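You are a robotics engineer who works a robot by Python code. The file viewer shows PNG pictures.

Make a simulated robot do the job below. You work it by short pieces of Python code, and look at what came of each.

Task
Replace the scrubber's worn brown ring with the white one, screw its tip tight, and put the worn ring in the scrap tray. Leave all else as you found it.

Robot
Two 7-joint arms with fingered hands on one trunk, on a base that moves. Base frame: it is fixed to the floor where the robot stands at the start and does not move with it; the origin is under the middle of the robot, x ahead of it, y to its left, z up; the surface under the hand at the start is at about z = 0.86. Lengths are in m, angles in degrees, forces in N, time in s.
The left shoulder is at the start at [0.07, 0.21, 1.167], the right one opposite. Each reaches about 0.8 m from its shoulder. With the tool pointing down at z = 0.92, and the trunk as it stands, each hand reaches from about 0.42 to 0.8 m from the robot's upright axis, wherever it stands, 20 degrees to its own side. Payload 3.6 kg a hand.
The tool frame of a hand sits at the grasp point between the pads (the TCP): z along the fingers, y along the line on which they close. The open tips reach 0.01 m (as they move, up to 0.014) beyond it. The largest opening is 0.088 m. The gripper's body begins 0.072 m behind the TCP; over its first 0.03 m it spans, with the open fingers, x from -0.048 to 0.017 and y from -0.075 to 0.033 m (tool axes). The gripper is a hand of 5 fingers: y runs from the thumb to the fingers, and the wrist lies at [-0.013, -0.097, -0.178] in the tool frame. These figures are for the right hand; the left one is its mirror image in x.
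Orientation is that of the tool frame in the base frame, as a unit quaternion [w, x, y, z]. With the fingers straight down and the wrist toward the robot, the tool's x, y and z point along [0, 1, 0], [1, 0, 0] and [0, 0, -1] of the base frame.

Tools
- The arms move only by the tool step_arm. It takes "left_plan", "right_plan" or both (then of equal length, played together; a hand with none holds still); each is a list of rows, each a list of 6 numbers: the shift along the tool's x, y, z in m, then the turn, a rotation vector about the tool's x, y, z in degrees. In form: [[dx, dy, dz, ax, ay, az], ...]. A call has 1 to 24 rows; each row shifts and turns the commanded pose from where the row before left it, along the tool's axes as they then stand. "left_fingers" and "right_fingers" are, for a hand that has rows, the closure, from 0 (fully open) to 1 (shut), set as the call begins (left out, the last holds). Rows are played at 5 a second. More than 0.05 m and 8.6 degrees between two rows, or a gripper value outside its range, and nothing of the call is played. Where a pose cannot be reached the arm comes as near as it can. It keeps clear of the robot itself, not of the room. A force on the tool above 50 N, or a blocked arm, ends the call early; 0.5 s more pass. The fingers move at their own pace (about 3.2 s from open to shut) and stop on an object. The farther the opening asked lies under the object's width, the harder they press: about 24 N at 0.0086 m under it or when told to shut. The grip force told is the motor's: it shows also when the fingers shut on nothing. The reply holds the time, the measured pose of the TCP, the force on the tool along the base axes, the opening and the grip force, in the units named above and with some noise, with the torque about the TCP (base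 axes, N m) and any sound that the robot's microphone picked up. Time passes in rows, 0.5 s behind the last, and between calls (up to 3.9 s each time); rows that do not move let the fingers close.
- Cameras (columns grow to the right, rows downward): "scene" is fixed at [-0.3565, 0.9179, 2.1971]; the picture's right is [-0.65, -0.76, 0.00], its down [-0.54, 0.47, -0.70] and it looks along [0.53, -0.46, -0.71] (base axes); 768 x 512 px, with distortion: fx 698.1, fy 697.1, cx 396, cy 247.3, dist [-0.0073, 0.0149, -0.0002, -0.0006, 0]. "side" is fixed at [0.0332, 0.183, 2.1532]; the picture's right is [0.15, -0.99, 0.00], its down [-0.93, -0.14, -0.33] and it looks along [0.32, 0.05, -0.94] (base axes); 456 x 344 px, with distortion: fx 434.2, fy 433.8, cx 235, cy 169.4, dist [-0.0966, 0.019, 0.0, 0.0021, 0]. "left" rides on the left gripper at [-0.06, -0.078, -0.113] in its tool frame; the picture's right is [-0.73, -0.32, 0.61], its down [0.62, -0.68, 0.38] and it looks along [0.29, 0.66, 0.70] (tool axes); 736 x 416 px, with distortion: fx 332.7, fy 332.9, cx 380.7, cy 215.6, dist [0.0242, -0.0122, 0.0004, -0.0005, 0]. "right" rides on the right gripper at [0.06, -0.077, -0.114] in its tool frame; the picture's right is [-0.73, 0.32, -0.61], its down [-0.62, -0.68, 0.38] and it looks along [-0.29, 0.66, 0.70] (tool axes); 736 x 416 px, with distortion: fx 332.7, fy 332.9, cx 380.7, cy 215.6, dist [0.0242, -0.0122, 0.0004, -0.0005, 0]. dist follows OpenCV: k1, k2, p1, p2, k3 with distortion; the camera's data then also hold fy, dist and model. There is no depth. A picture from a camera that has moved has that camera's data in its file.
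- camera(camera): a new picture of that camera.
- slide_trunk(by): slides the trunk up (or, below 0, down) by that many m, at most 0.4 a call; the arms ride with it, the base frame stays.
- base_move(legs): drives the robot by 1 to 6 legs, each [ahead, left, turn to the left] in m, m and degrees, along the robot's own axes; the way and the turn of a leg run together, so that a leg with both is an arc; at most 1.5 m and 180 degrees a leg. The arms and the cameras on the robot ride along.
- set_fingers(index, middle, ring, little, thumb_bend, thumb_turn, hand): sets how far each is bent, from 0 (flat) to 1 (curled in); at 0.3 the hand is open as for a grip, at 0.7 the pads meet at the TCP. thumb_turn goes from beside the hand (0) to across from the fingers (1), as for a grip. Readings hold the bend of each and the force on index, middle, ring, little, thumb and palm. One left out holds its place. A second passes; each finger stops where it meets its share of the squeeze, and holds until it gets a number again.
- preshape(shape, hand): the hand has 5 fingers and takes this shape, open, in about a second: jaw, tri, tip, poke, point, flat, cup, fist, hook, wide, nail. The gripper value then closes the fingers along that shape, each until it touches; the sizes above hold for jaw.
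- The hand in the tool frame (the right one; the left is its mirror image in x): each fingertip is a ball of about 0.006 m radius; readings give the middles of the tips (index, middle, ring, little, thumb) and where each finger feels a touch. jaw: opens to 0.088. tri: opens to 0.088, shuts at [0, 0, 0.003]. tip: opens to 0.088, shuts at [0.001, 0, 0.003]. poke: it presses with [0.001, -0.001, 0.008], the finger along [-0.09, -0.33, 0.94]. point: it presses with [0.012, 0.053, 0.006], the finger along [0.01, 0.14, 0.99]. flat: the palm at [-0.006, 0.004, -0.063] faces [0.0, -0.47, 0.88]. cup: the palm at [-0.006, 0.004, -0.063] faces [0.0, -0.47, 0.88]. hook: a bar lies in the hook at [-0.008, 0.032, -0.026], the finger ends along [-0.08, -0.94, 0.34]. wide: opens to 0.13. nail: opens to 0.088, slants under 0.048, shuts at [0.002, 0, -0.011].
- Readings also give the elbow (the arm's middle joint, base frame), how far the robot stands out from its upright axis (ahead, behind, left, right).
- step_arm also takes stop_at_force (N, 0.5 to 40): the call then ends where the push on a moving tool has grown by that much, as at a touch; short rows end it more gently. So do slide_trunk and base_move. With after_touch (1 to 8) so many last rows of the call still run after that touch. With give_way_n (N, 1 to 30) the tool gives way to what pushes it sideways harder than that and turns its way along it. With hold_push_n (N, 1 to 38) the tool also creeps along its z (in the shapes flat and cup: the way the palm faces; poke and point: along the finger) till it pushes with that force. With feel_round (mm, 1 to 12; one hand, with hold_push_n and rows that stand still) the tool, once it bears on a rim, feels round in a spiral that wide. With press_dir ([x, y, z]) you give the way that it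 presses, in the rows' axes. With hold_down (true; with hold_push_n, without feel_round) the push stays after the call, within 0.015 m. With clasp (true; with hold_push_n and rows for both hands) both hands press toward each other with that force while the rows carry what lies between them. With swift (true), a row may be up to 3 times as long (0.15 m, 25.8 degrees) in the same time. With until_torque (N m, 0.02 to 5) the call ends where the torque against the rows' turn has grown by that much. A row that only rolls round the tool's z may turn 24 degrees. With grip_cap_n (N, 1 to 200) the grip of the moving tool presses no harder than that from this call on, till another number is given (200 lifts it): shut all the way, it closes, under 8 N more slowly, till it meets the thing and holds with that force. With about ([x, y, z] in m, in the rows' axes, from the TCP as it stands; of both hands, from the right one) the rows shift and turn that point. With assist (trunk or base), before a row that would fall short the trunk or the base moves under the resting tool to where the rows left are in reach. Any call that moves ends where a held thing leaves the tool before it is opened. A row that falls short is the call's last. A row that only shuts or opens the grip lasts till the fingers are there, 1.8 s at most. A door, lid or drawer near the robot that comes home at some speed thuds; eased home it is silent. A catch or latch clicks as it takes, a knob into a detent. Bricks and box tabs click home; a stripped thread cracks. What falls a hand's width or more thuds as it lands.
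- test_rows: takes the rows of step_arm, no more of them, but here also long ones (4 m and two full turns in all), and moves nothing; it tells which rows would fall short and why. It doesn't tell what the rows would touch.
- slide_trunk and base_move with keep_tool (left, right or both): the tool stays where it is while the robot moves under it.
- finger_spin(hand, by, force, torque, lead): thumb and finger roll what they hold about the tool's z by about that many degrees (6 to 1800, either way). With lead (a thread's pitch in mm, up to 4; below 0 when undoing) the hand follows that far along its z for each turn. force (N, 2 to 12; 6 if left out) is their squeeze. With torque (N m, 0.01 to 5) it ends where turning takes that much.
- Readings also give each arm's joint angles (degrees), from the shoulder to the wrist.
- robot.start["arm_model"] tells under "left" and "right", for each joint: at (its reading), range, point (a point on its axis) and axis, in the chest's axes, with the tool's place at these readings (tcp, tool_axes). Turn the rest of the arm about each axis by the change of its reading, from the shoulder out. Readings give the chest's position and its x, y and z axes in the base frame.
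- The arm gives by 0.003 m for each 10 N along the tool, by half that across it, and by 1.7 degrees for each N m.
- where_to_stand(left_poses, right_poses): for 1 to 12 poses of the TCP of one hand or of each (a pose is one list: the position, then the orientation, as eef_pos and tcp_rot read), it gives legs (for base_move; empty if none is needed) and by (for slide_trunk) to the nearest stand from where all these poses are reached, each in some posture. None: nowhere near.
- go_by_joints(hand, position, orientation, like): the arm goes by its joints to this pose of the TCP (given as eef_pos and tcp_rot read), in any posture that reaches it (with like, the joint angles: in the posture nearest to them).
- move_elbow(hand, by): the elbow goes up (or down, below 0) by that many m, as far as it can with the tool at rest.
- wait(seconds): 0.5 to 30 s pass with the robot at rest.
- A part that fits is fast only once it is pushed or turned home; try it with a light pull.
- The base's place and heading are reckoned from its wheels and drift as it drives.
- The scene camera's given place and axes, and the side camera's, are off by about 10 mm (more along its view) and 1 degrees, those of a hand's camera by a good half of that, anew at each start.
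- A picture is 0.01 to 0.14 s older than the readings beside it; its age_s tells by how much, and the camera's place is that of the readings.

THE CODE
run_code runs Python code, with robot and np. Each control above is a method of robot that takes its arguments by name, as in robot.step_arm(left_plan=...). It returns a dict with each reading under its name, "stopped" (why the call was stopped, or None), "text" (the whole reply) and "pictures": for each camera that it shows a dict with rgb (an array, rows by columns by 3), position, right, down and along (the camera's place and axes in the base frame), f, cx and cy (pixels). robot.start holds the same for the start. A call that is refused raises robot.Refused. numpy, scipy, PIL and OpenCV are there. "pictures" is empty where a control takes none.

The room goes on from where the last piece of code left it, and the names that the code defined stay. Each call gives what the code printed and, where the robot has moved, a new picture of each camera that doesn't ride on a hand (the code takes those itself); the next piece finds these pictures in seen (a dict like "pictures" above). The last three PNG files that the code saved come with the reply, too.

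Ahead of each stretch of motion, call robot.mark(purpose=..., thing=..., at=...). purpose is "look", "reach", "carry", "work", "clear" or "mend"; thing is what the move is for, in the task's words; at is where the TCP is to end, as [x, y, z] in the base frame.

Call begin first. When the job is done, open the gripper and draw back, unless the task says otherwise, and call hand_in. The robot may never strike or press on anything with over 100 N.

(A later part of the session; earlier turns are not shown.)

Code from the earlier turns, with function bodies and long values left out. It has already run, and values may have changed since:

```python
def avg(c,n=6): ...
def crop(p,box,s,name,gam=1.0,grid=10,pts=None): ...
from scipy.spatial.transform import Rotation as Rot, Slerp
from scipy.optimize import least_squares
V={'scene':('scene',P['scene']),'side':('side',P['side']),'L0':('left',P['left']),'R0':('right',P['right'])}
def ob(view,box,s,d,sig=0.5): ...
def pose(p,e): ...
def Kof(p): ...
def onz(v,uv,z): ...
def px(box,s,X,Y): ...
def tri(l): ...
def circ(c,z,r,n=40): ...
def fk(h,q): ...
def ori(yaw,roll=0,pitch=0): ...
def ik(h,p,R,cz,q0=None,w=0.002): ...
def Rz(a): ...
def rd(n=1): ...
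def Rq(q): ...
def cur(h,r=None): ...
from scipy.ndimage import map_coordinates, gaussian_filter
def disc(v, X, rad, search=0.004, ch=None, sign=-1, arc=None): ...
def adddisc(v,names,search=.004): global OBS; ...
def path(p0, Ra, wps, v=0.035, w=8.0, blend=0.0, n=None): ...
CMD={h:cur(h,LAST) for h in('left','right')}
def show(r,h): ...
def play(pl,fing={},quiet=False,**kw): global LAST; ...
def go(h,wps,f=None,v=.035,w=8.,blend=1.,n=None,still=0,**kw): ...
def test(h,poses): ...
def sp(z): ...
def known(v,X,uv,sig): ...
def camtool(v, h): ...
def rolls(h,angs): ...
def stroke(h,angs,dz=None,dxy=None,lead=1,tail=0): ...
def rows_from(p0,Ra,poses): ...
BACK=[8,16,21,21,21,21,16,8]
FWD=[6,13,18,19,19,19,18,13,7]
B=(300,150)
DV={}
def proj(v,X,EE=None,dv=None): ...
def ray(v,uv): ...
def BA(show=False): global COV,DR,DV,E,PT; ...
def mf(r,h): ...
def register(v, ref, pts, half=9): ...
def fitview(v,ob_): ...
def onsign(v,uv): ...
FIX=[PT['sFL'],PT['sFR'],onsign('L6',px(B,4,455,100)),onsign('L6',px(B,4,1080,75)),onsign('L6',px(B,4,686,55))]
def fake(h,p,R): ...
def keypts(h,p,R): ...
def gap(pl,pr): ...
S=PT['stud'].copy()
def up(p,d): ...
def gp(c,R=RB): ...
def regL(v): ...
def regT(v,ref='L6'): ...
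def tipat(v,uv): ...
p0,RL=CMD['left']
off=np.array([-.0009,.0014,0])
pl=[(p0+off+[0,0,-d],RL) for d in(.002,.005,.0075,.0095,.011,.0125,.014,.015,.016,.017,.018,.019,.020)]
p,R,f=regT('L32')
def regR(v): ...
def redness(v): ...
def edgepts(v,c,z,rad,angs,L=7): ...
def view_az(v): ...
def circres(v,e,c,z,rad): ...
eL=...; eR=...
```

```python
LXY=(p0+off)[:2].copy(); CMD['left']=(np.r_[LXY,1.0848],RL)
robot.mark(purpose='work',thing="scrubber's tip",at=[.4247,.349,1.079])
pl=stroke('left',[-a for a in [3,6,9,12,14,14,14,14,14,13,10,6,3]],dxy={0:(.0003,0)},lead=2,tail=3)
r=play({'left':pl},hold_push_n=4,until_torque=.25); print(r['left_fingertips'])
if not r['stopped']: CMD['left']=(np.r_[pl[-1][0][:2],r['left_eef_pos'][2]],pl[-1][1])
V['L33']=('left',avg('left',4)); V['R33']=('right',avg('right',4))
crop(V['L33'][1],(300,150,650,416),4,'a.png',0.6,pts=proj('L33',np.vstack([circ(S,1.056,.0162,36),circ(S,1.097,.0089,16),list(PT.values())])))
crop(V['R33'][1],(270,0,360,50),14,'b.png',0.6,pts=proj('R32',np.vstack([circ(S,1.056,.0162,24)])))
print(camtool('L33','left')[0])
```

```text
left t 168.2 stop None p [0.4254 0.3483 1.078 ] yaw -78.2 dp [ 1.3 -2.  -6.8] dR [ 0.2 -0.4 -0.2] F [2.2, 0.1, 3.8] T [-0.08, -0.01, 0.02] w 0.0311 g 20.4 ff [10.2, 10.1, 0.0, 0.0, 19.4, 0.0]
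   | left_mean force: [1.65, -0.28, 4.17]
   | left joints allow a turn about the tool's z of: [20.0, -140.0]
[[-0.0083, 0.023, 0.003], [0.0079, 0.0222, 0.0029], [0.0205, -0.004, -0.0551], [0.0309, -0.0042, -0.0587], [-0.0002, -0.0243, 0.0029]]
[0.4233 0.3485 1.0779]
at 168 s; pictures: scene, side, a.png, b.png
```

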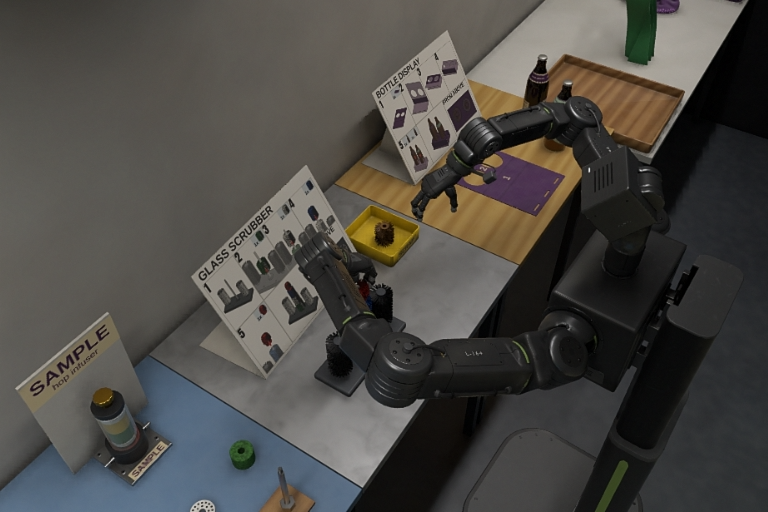

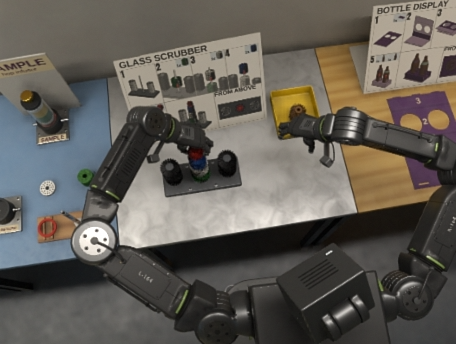

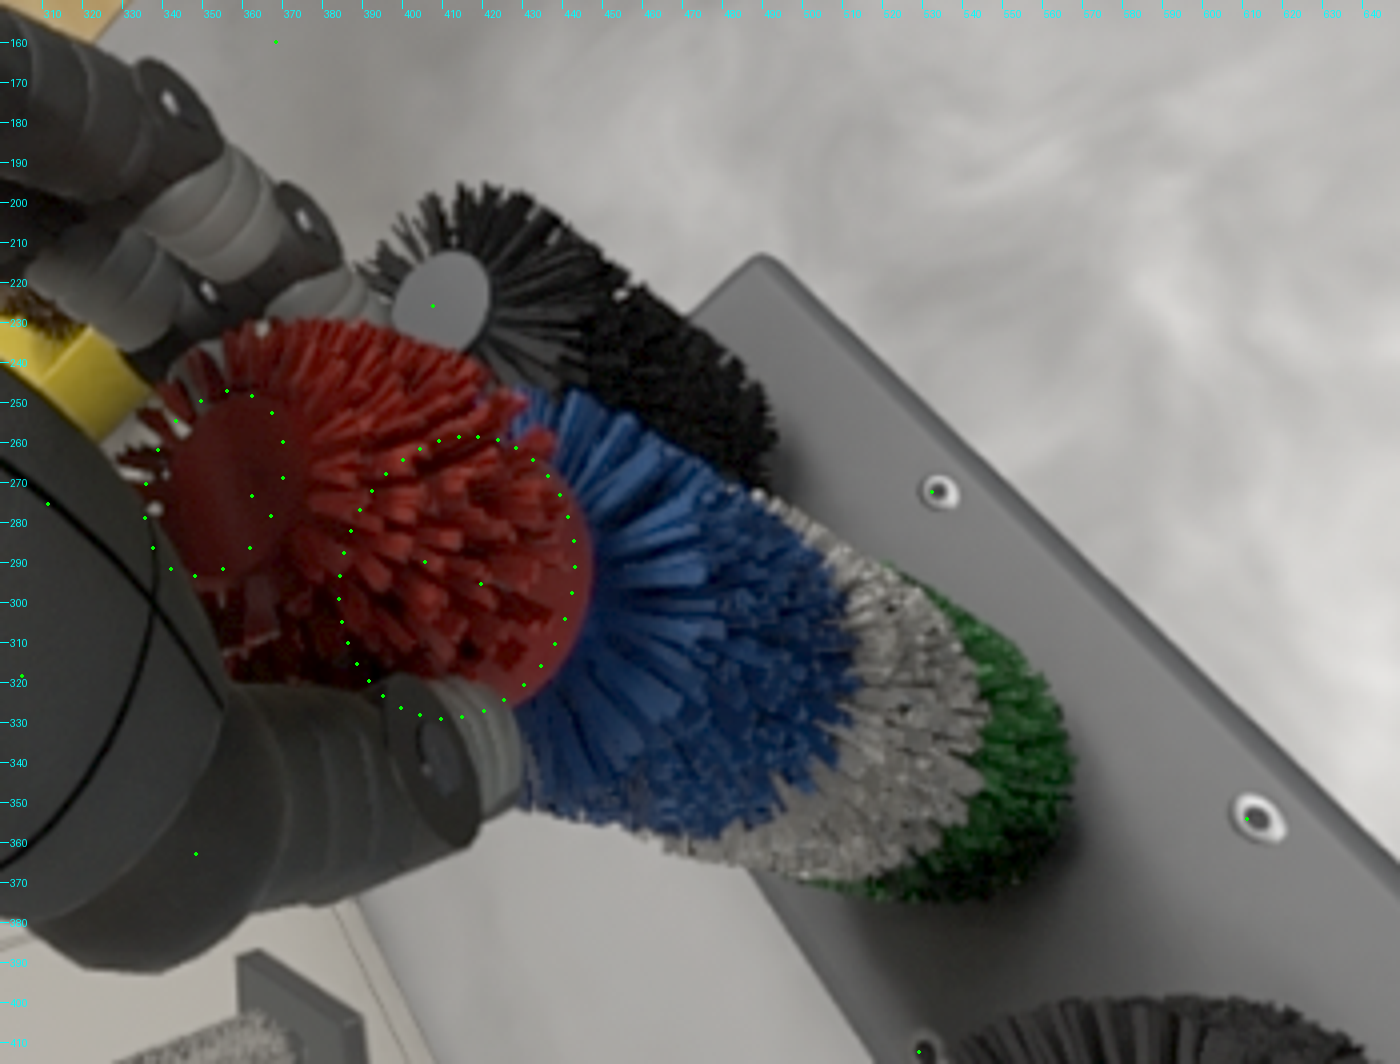

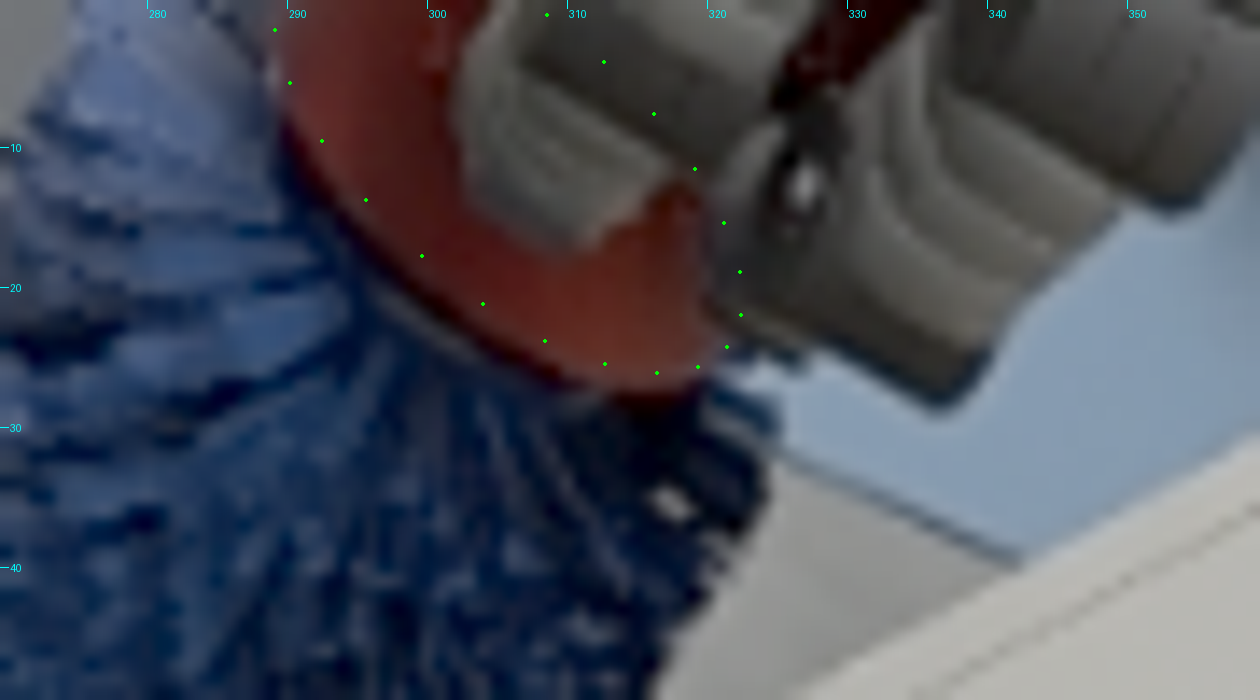

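```python
NS=1
def screw(first_up=.00045,tq=.2):
    global NS
    r=play({'left':stroke('left',BACK,dz={7:first_up})},{'left':.42},quiet=True)
    if r['stopped']: return r
    pl=stroke('left',[-a for a in FWD],dz={0:-.001},lead=2,tail=2)
    r=play({'left':pl},{'left':1.},until_torque=tq); NS+=1
    V['Rs%d'%NS]=('right',avg('right',1)); V['Ls%d'%NS]=('left',avg('left',1))
    return r
robot.mark(purpose='work',thing="scrubber's tip",at=[.4247,.349,1.075])
for i in range(3):
    r=screw(.002 if i==0 else .00045)
    if r['stopped']: break
def skirt(v,z=1.053):
    regR(v); e=edgepts(v,S,z,.0162,view_az(v)+np.arange(-45,46,5),4)
    s=least_squares(lambda x:circres(v,e,S,x[0],.0162),[z],x_scale=.001,loss='soft_l1',f_scale=.3); return round(s.x[0],4),round(np.std(s.fun),2)
print('R33',skirt('R33'),[(i,skirt('Rs%d'%i)) for i in range(2,NS+1)])
crop(V['Ls%d'%NS][1],(300,150,650,416),4,'a.png',0.6)
crop(V['Rs%d'%NS][1],(270,0,360,50),14,'b.png',0.6,pts=proj('R32',np.vstack([circ(S,1.056,.0162,24)])))
```

```text
left t 176.4 stop None p [0.4227 0.3491 1.0776] yaw -78.0 dp [-1.4 -1.2 -1.4] dR [ 0.1 -0.2  0. ] F [0.5, 0.9, 1.9] T [0.0, -0.04, 0.02] w 0.0314 g 20.3 ff [7.7, 9.3, 0.0, 0.0, 17.7, 0.0]
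   | left_mean force: [-0.01, 1.09, 2.36]
   | left joints allow a turn about the tool's z of: [20.0, -140.0]
left t 183.2 stop None p [0.4261 0.349  1.0772] yaw -78.2 dp [ 2.  -1.3 -1.3] dR [-0.2 -0.3 -0.2] F [1.3, 0.2, 1.1] T [0.0, -0.02, 0.01] w 0.0305 g 19.9 ff [9.1, 9.5, 0.0, 0.1, 18.6, 0.1]
   | left_mean force: [1.11, 0.78, 0.58]
   | left joints allow a turn about the tool's z of: [20.0, -140.0]
left t 189.9 stop None p [0.4242 0.3496 1.0759] yaw -78.2 dp [ 0.1 -0.7 -2. ] dR [-0.1 -0.6 -0.2] F [3.7, -0.3, 2.2] T [0.02, 0.02, 0.02] w 0.0316 g 19.8 ff [9.5, 9.8, 0.1, 0.1, 17.7, 0.0]
   | left_mean force: [2.95, 0.6, 2.26]
   | left joints allow a turn about the tool's z of: [20.0, -140.0]
R33 (np.float64(1.0543), np.float64(0.51)) [(2, (np.float64(1.0539), np.float64(1.23))), (3, (np.float64(1.0534), np.float64(0.37))), (4, (np.float64(1.0529), np.float64(0.52)))]
at 190 s; pictures: scene, side, a.png, b.png
```

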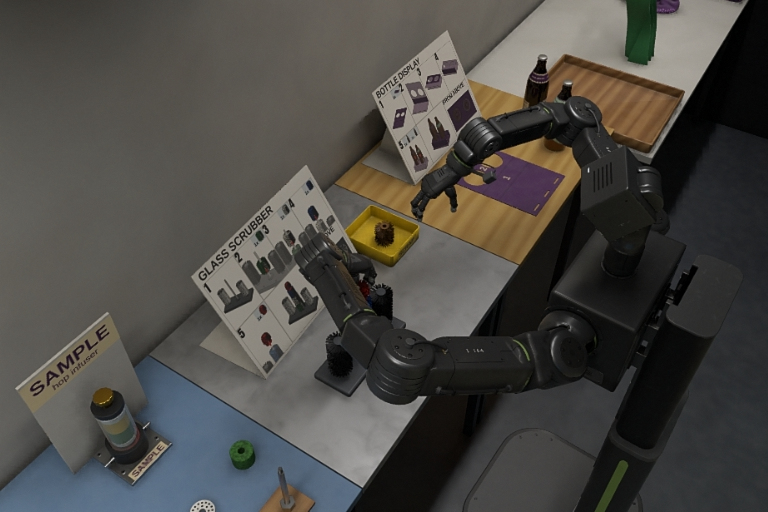

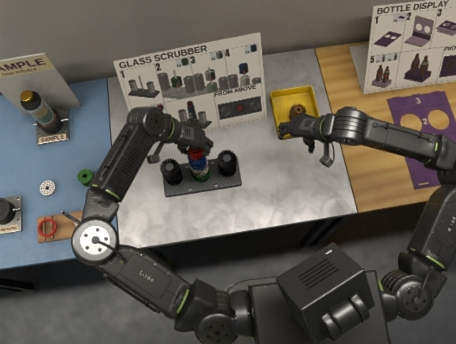

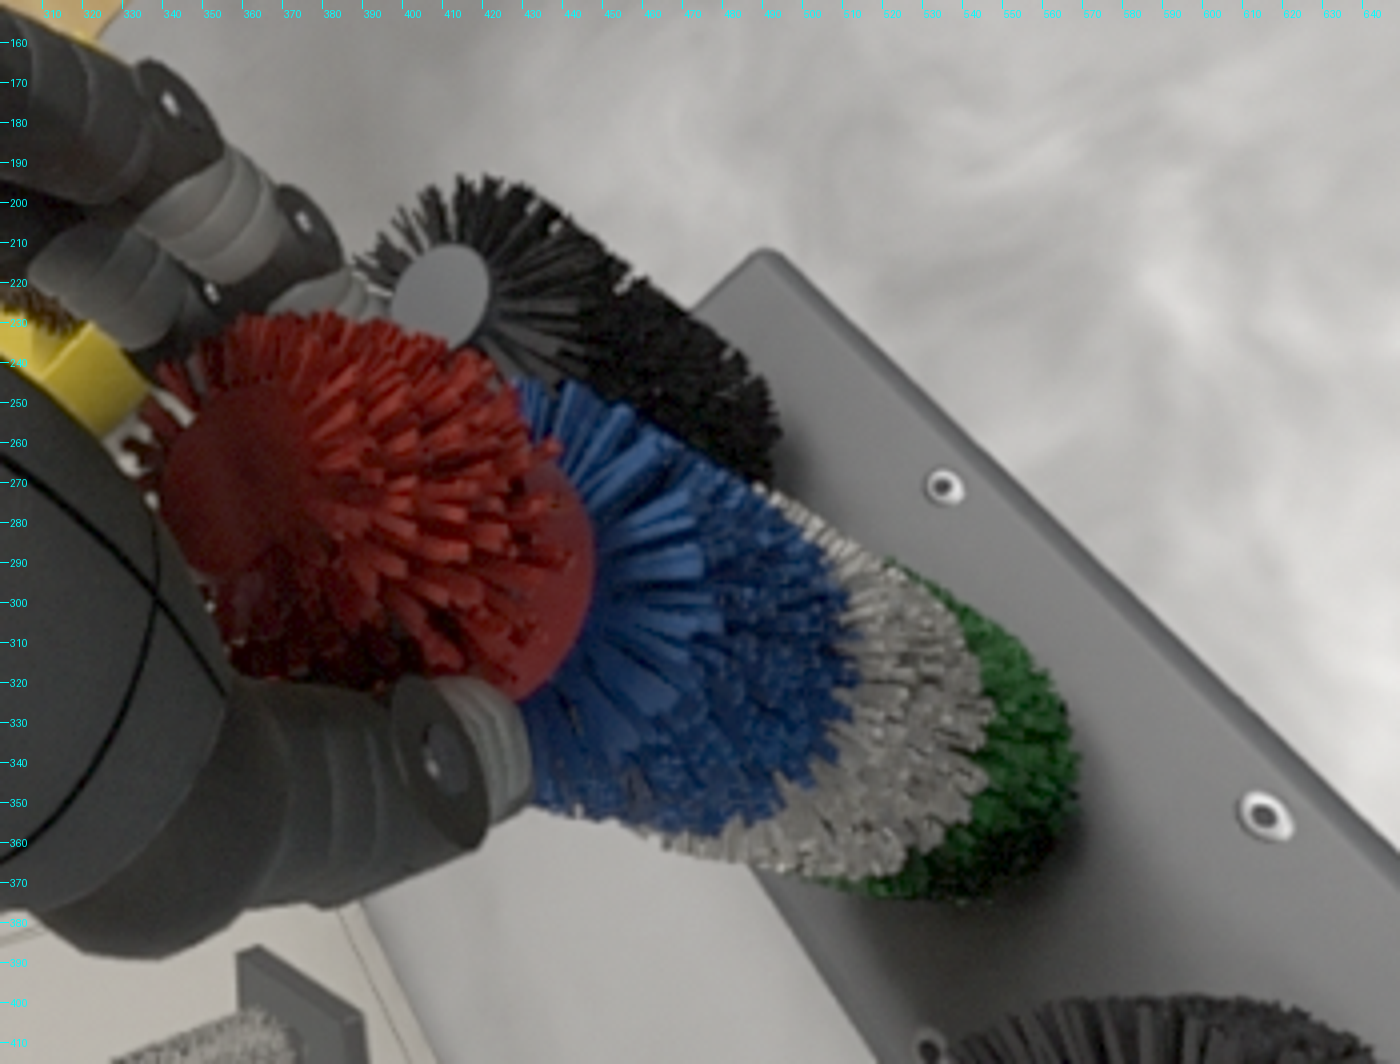

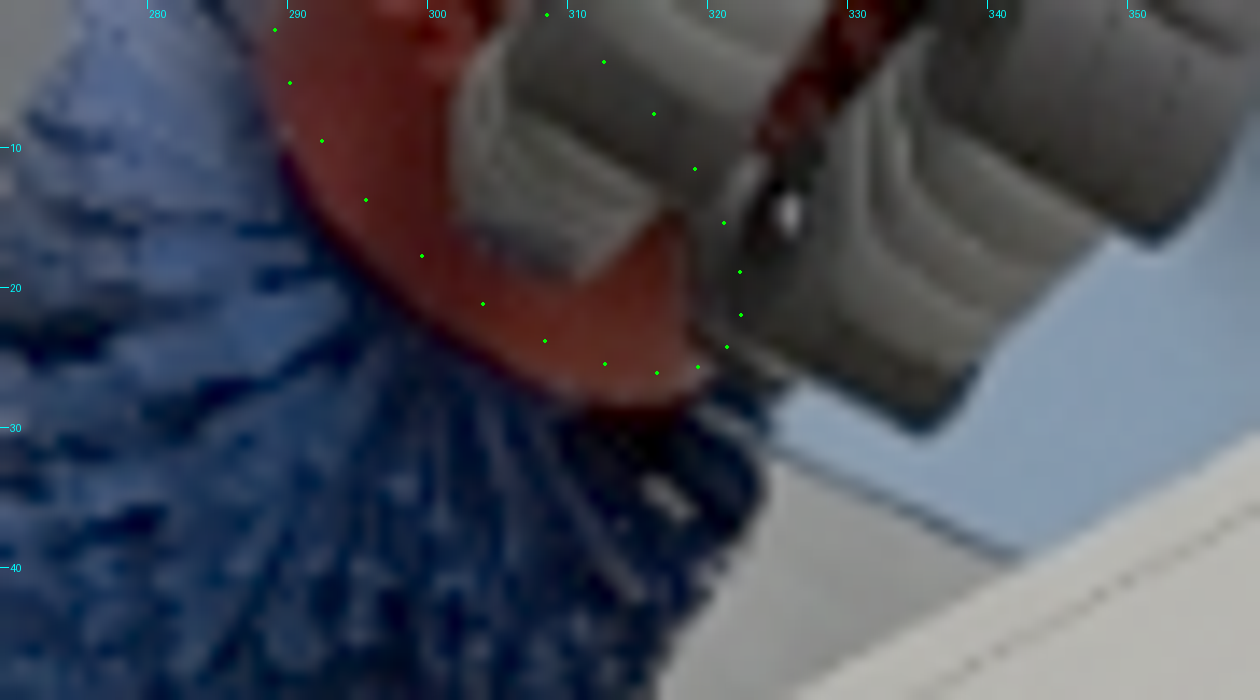

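```python
def screw(first_up=.00045,tq=.2,dxy=None,angs=FWD,push=.001):
    global NS
    r=play({'left':stroke('left',BACK,dz={7:first_up},dxy=dxy)},{'left':.42},quiet=True)
    if r['stopped']: return r
    pl=stroke('left',[-a for a in angs],dz={0:-push},lead=2,tail=2); globals()['PL']=pl
    r=play({'left':pl},{'left':1.},until_torque=tq); NS+=1
    return r
robot.mark(purpose='work',thing="scrubber's tip",at=[.4247,.349,1.074])
for i in range(5):
    r=screw(dxy={7:(.0004,.0001)} if i==0 else None)
    if r['stopped']: break
V['Rs%d'%NS]=('right',avg('right',4)); V['Ls%d'%NS]=('left',avg('left',3))
print(NS,skirt('Rs%d'%NS,1.051))
crop(V['Ls%d'%NS][1],(300,150,650,416),4,'a.png',0.6)
crop(V['Rs%d'%NS][1],(270,0,360,50),14,'b.png',0.6,pts=proj('R32',np.vstack([circ(S,1.056,.0162,24)])))
```

```text
left t 197.0 stop None p [0.4246 0.3485 1.076 ] yaw -78.3 dp [ 0.1 -1.9 -1.4] dR [ 0.  -0.1 -0.3] F [0.4, -1.7, 0.8] T [-0.03, 0.01, 0.02] w 0.0317 g 19.9 ff [10.1, 10.5, 0.0, 0.0, 18.3, 0.1]
   | left_mean force: [0.4, -1.97, 1.28]
   | left joints allow a turn about the tool's z of: [20.0, -140.0]
left t 204.0 stop None p [0.4258 0.3493 1.0756] yaw -78.2 dp [ 1.3 -1.1 -1.2] dR [-0.1 -0.4 -0.2] F [2.4, -0.8, 2.0] T [-0.08, 0.0, 0.05] w 0.0308 g 19.7 ff [10.3, 9.3, 0.0, 0.0, 18.6, 0.1]
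   | left_mean force: [2.67, -0.26, 1.99]
   | left joints allow a turn about the tool's z of: [20.0, -140.0]
left t 210.8 stop None p [0.4242 0.3479 1.0761] yaw -78.2 dp [-0.3 -2.5 -0.2] dR [ 0.  -0.3 -0.2] F [-0.7, -1.0, 1.5] T [0.01, -0.01, 0.05] w 0.0306 g 20.1 ff [8.9, 9.9, 0.1, 0.0, 18.5, 0.1]
   | left_mean force: [-1.68, -1.16, 1.96]
   | left joints allow a turn about the tool's z of: [20.0, -140.0]
left t 217.9 stop None p [0.4248 0.3478 1.0744] yaw -78.4 dp [ 0.3 -2.6 -1.3] dR [ 0.1 -0.3 -0.4] F [0.3, -1.5, 0.1] T [-0.07, -0.04, 0.0] w 0.0325 g 14.2 ff [6.9, 7.9, 0.0, 0.0, 11.0, 0.1]
   | left_mean force: [0.19, -0.67, 0.12]
   | left joints allow a turn about the tool's z of: [20.0, -140.0]
left t 224.7 stop None p [0.4251 0.3481 1.074 ] yaw -78.2 dp [ 0.6 -2.3 -1.2] dR [-0.2 -0.5 -0.2] F [1.5, -0.2, 0.3] T [0.05, -0.03, 0.03] w 0.031 g 19.7 ff [9.8, 9.7, 0.1, 0.0, 19.2, 0.1]
   | left_mean force: [0.24, 0.24, 0.52]
   | left joints allow a turn about the tool's z of: [20.0, -140.0]
9 (np.float64(1.0507), np.float64(0.37))
at 225 s; pictures: scene, side, a.png, b.png
```

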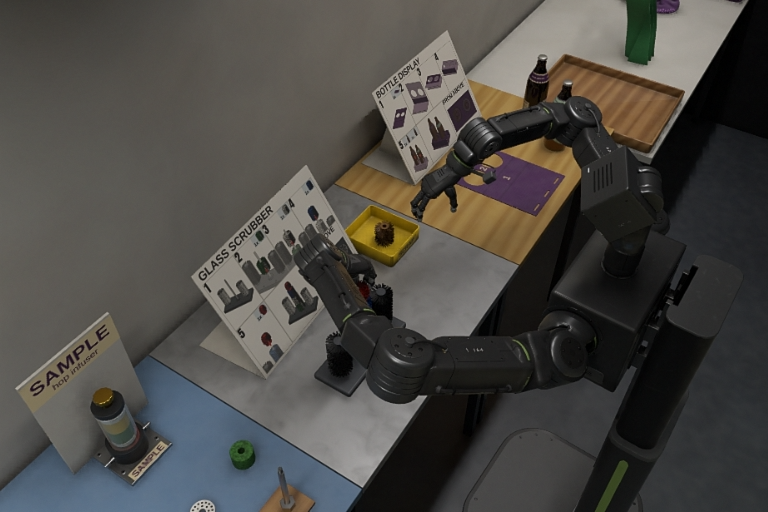

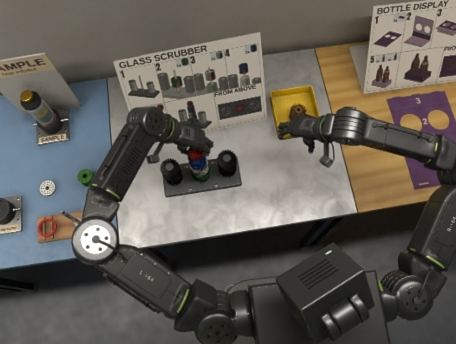

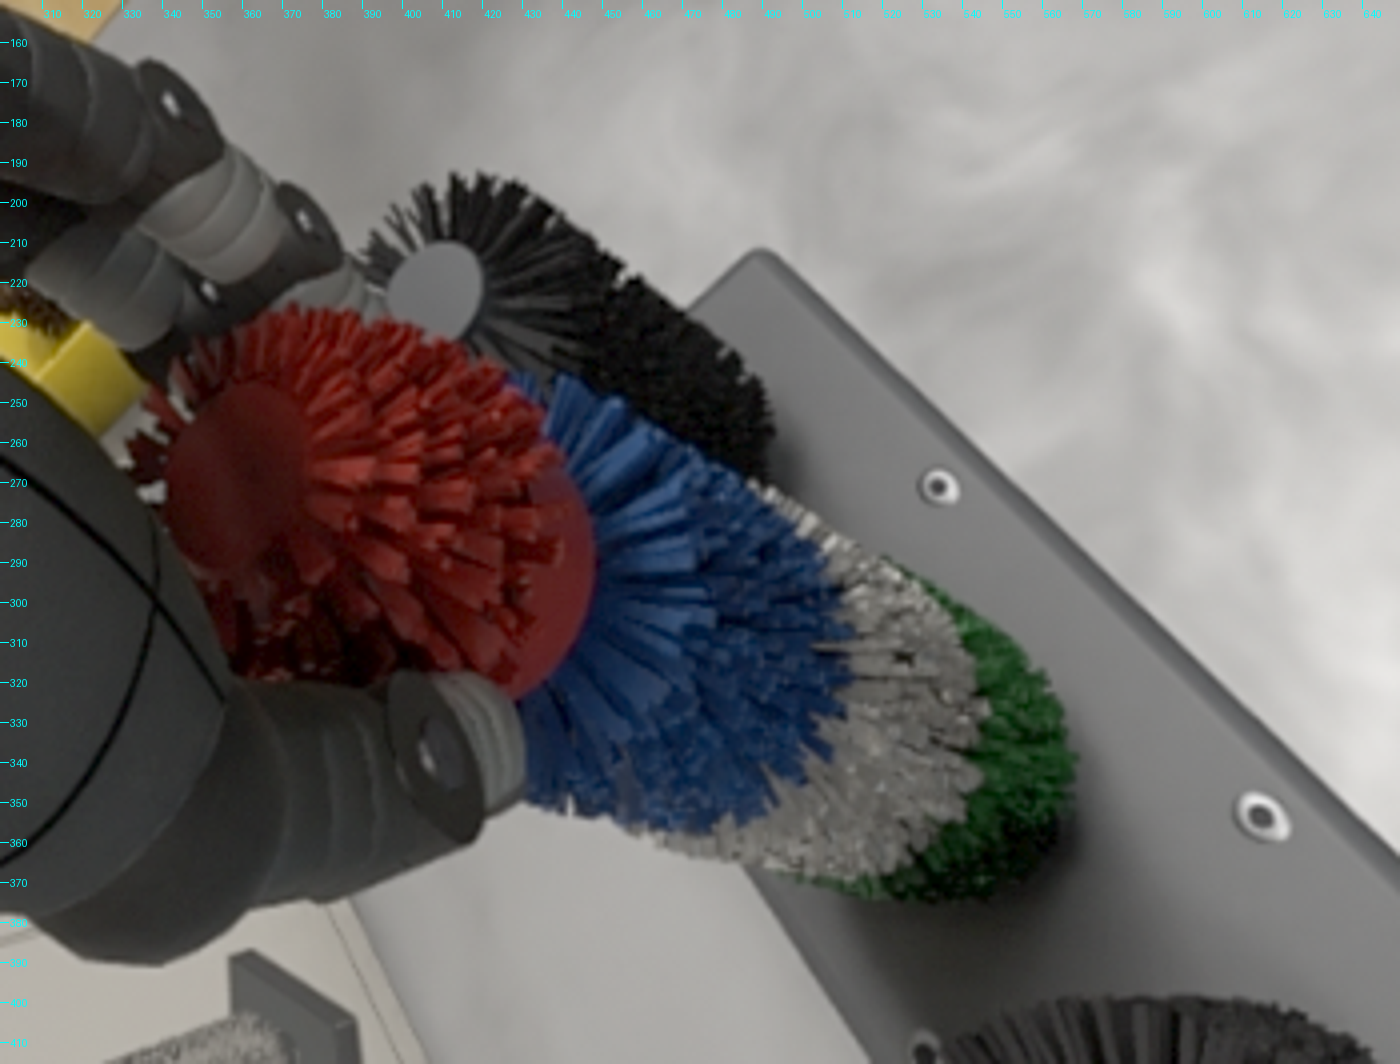

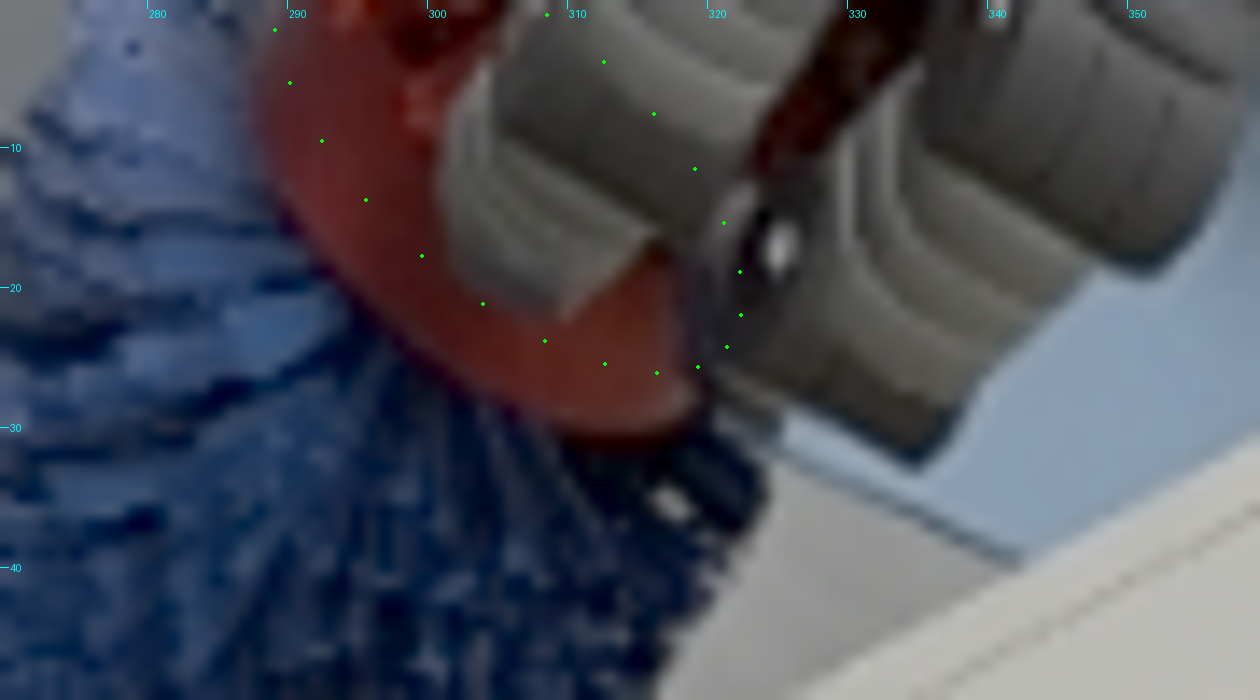

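```python
SLOW=[4,7]+[9]*13+[4]
robot.mark(purpose='work',thing="scrubber's tip",at=[.4247,.349,1.073])
for i in range(3):
    r=screw(tq=.15,angs=SLOW)
    if r['stopped'] or r['left_ft_torque'][2]>.1: break
V['Rs%d'%NS]=('right',avg('right',4)); V['Ls%d'%NS]=('left',avg('left',3))
print(NS,skirt('Rs%d'%NS,1.050),r['left_fingertips'])
crop(V['Ls%d'%NS][1],(300,150,650,416),4,'a.png',0.6)
crop(V['Rs%d'%NS][1],(270,0,360,50),14,'b.png',0.6,pts=proj('R32',np.vstack([circ(S,1.056,.0162,24)])))
```

```text
left t 233.3 stop None p [0.4239 0.349  1.0735] yaw -78.2 dp [-0.6 -1.4 -1.1] dR [-0.1 -0.2 -0.2] F [-1.1, -3.1, 0.1] T [-0.03, -0.03, 0.01] w 0.0325 g 15.2 ff [6.0, 6.9, 0.0, 0.0, 11.5, 0.0]
   | left_mean force: [-1.12, -1.28, 0.0]
   | left joints allow a turn about the tool's z of: [20.0, -140.0]
left t 241.9 stop None p [0.4252 0.3491 1.0724] yaw -78.2 dp [ 0.7 -1.3 -1.7] dR [-0.2 -0.5 -0.2] F [1.3, 0.6, 4.5] T [0.05, 0.03, 0.04] w 0.0317 g 20.2 ff [9.4, 9.7, 0.0, 0.1, 19.1, 0.0]
   | left_mean force: [0.88, 1.05, 3.4]
   | left joints allow a turn about the tool's z of: [20.0, -140.0]
left t 248.5 stop stopped in row 9 (left hand): the torque grew by the amount asked; the commanded pose is now the measured one p [0.4244 0.3496 1.0733] yaw 5.6 dp [-0.1 -0.8 -0.2] dR [ 0.2 -0.4 83.6] F [-0.6, 2.4, 0.8] T [-0.05, 0.01, 0.1] w 0.031 g 20.3 ff [9.6, 10.9, 0.0, 0.0, 19.3, 0.0]
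   | left joints allow a turn about the tool's z of: [100.0, -60.0]
   | stopped in row 9 (left hand): the torque grew by the amount asked; the commanded pose is now the measured one
12 (np.float64(1.0497), np.float64(0.16)) [[-0.0073, 0.0237, 0.0026], [0.0079, 0.0221, 0.0045], [0.0213, -0.004, -0.0553], [0.0309, -0.0049, -0.0587], [-0.0003, -0.024, 0.0025]]
at 249 s; pictures: scene, side, a.png, b.png
```

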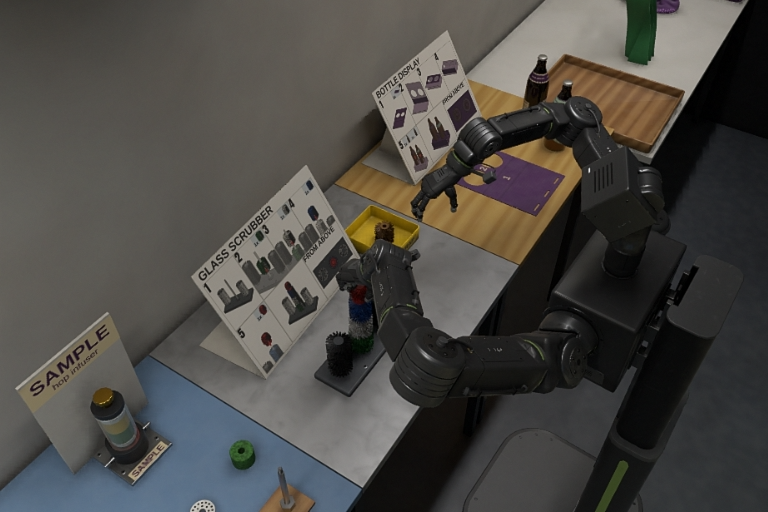

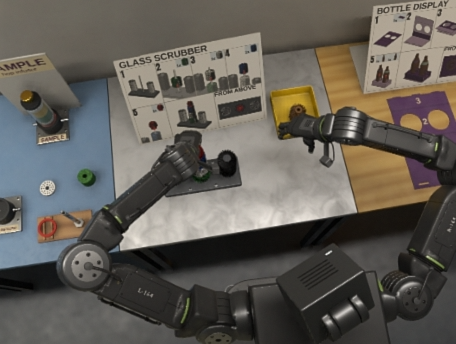

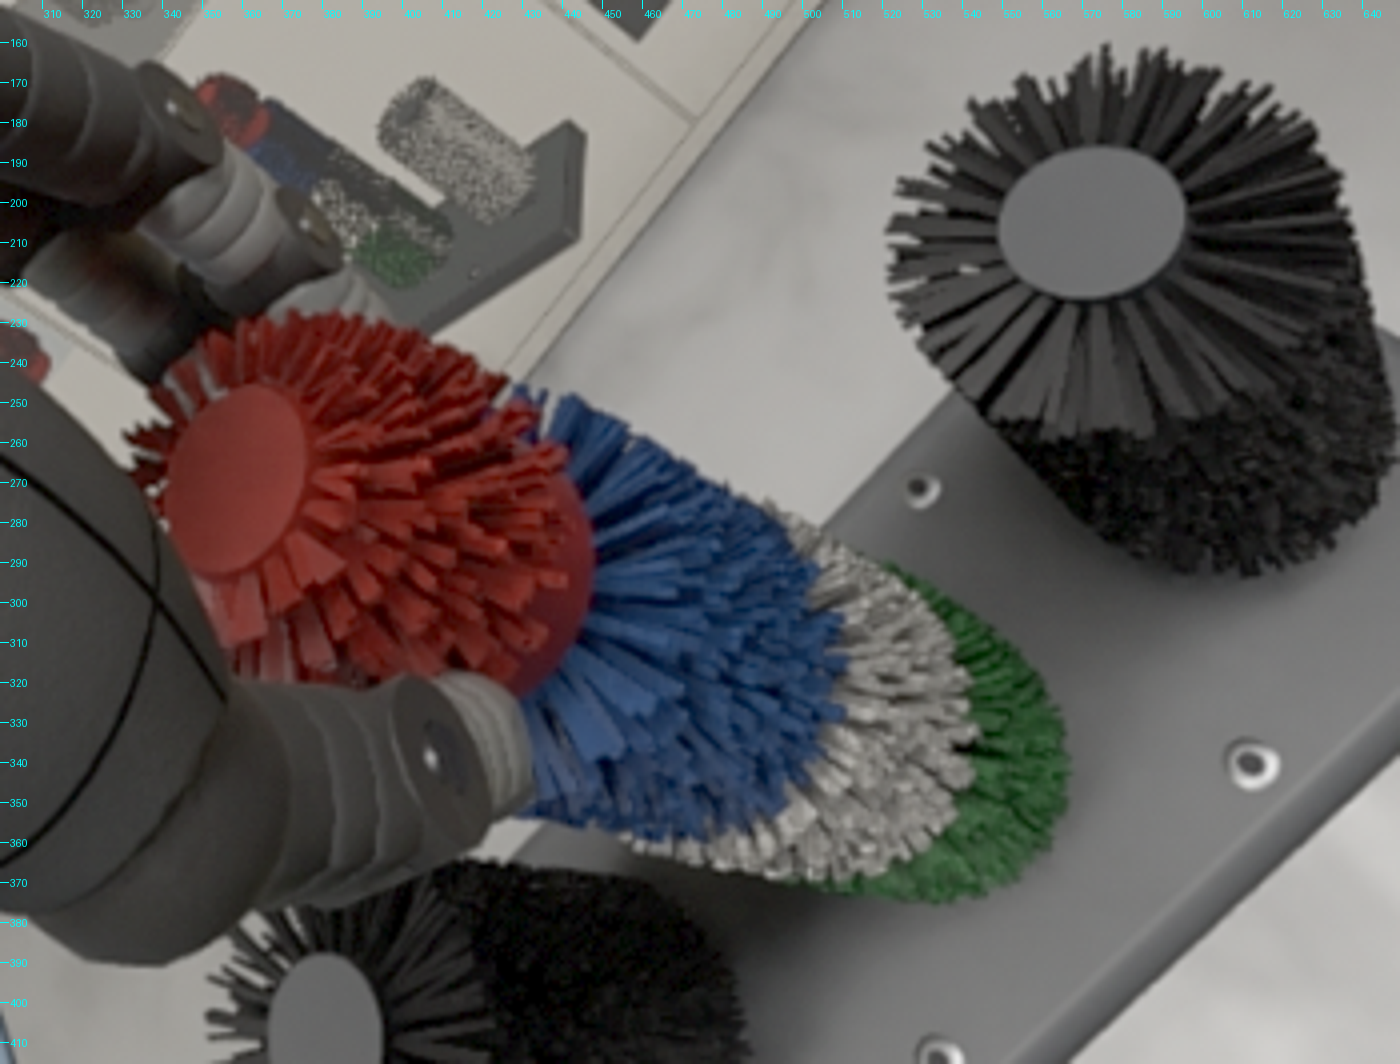

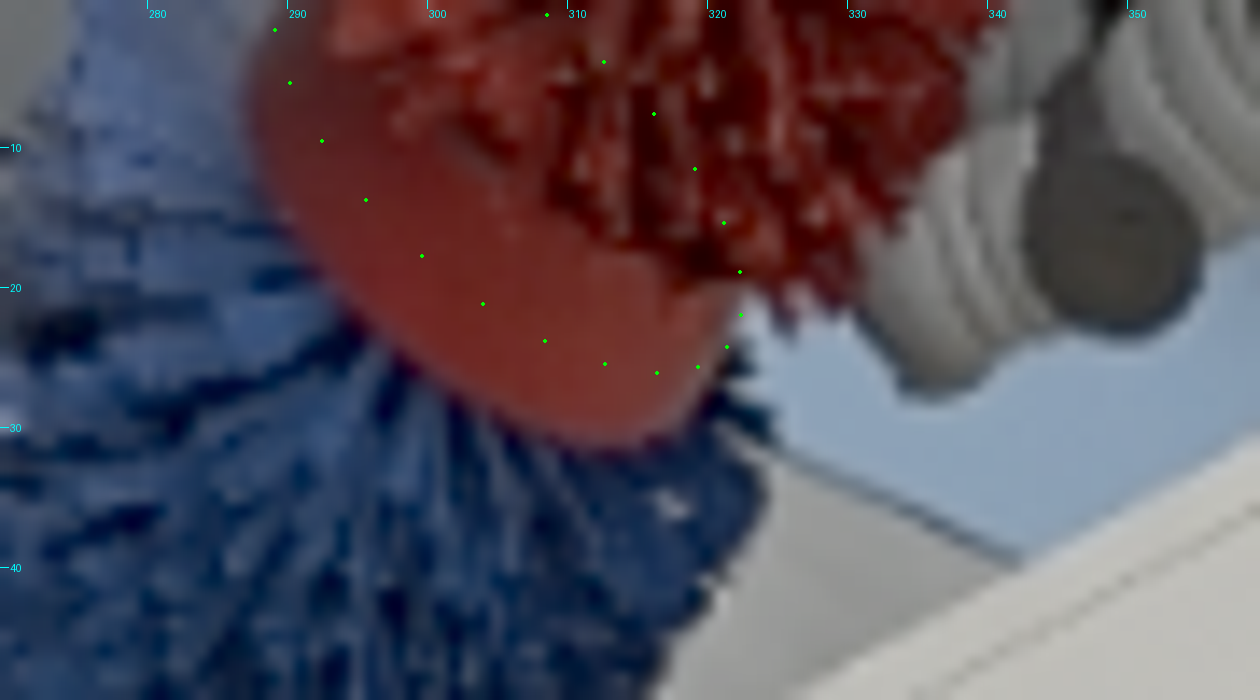

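```python
robot.mark(purpose='work',thing="scrubber's tip",at=[.4245,.349,1.073])
r=play({'left':rolls('left',[-1.5]*14+[0,0])},until_torque=.2)
V['Lt1']=('left',avg('left',3)); print(r['left_fingertips'])
crop(V['Lt1'][1],(300,150,650,416),4,'a.png',0.6)
```

```text
left t 252.3 stop stopped in row 11 (left hand): the torque grew by the amount asked; the commanded pose is now the measured one p [0.4247 0.35   1.0734] yaw -7.5 dp [0.3 0.4 0.1] dR [-0.2  0.1  7.9] F [1.0, 1.0, -0.1] T [-0.03, 0.01, 0.24] w 0.0308 g 19.9 ff [9.8, 11.0, 0.1, 0.0, 17.8, 0.0]
   | left joints allow a turn about the tool's z of: [90.0, -70.0]
   | stopped in row 11 (left hand): the torque grew by the amount asked; the commanded pose is now the measured one
[[-0.0081, 0.0233, 0.0022], [0.0072, 0.0221, 0.0035], [0.0213, -0.004, -0.0553], [0.0309, -0.0049, -0.0587], [-0.0003, -0.024, 0.0025]]
at 252 s; pictures: scene, side, a.png
```

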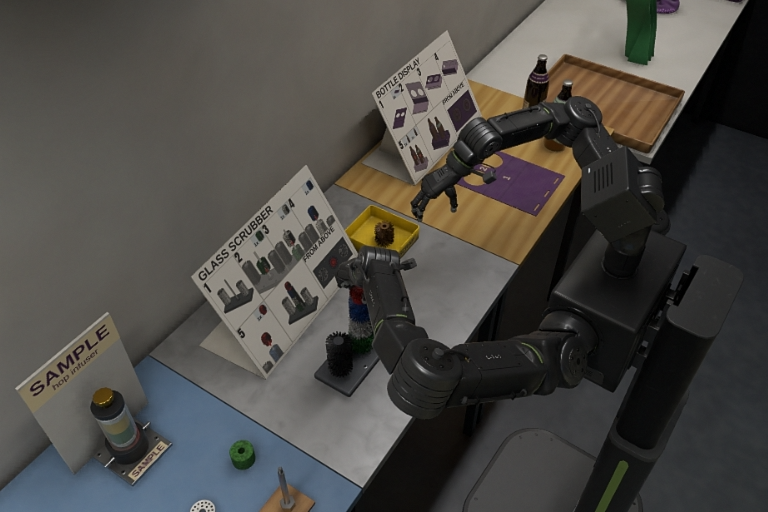

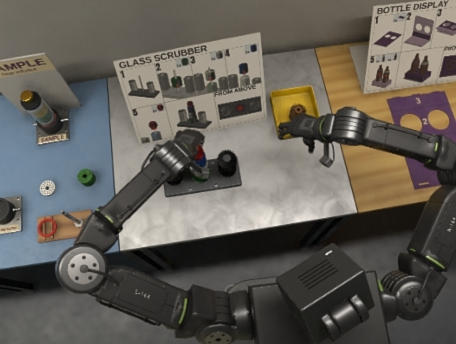

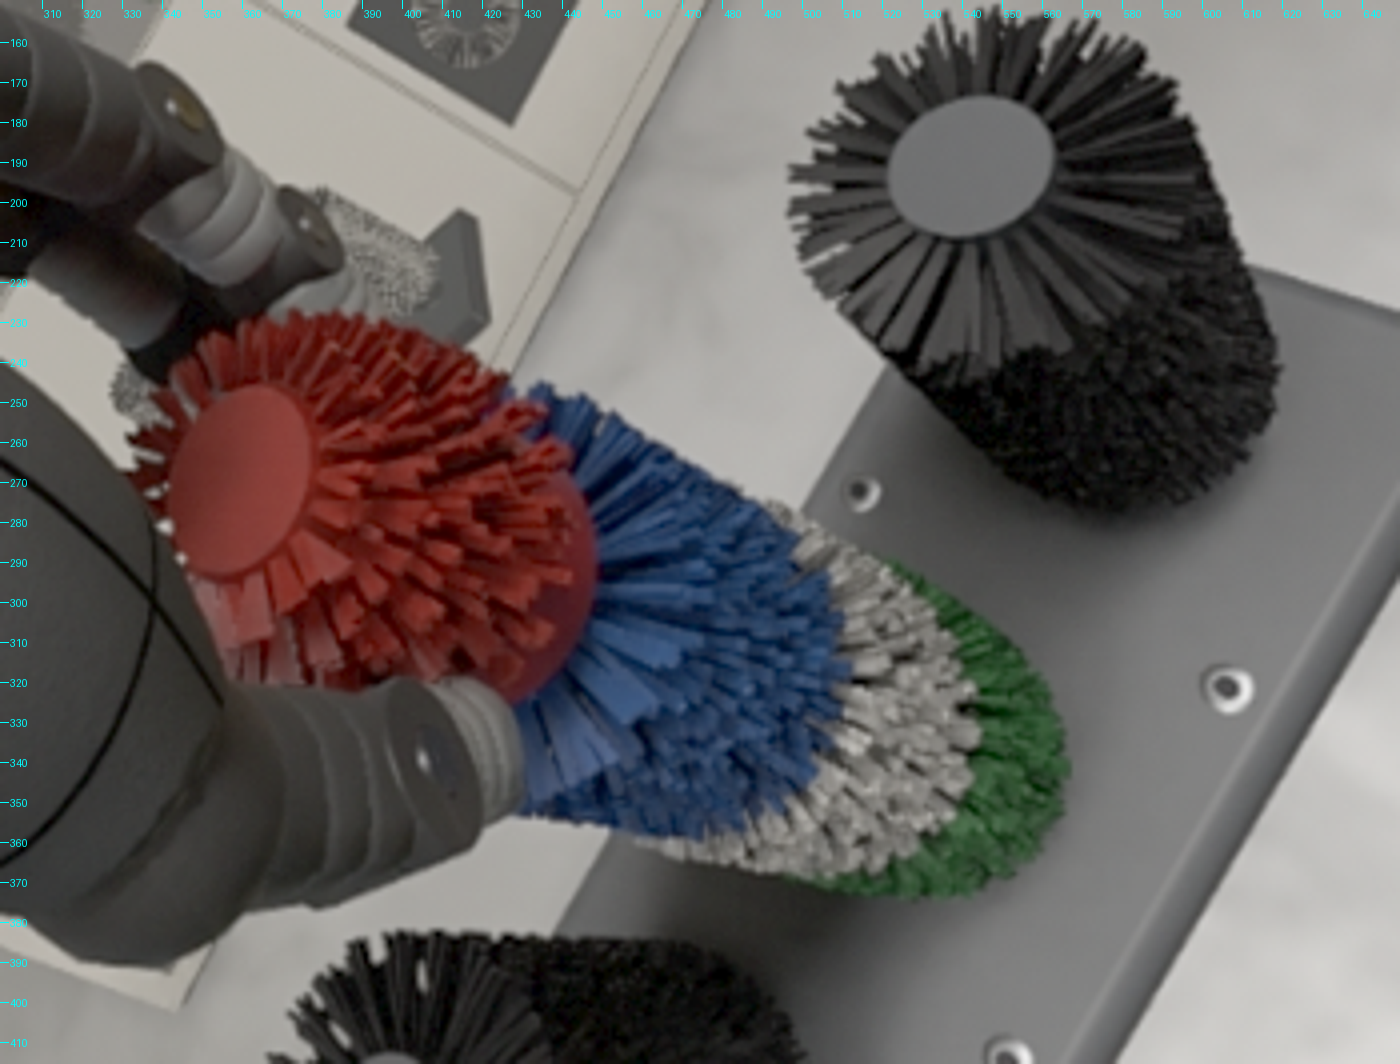

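```python
robot.mark(purpose='work',thing="scrubber's tip",at=[.4245,.349,1.073])
r=play({'left':rolls('left',[-1.5]*13+[0,0])},until_torque=.2)
V['Lt2']=('left',avg('left',3)); V['Rt2']=('right',avg('right',4)); print(r['left_fingertips'],skirt('Rt2',1.05))
crop(V['Lt2'][1],(300,150,650,416),4,'a.png',0.6)
```

```text
left t 257.8 stop stopped in row 14 (left hand): the torque grew by the amount asked; the commanded pose is now the measured one p [0.4254 0.3512 1.0736] yaw -25.2 dp [0.7 1.2 0.2] dR [-0.1  0.1  1.9] F [1.6, 0.3, 0.5] T [0.04, 0.04, 0.4] w 0.0304 g 19.9 ff [10.8, 9.7, 0.0, 0.1, 18.1, 0.0]
   | left joints allow a turn about the tool's z of: [70.0, -90.0]
   | stopped in row 14 (left hand): the torque grew by the amount asked; the commanded pose is now the measured one
[[-0.0074, 0.0231, 0.0026], [0.008, 0.0207, 0.0035], [0.0213, -0.004, -0.0553], [0.0309, -0.0049, -0.0587], [-0.0003, -0.024, 0.0025]] (np.float64(1.0497), np.float64(0.18))
at 258 s; pictures: scene, side, a.png
```

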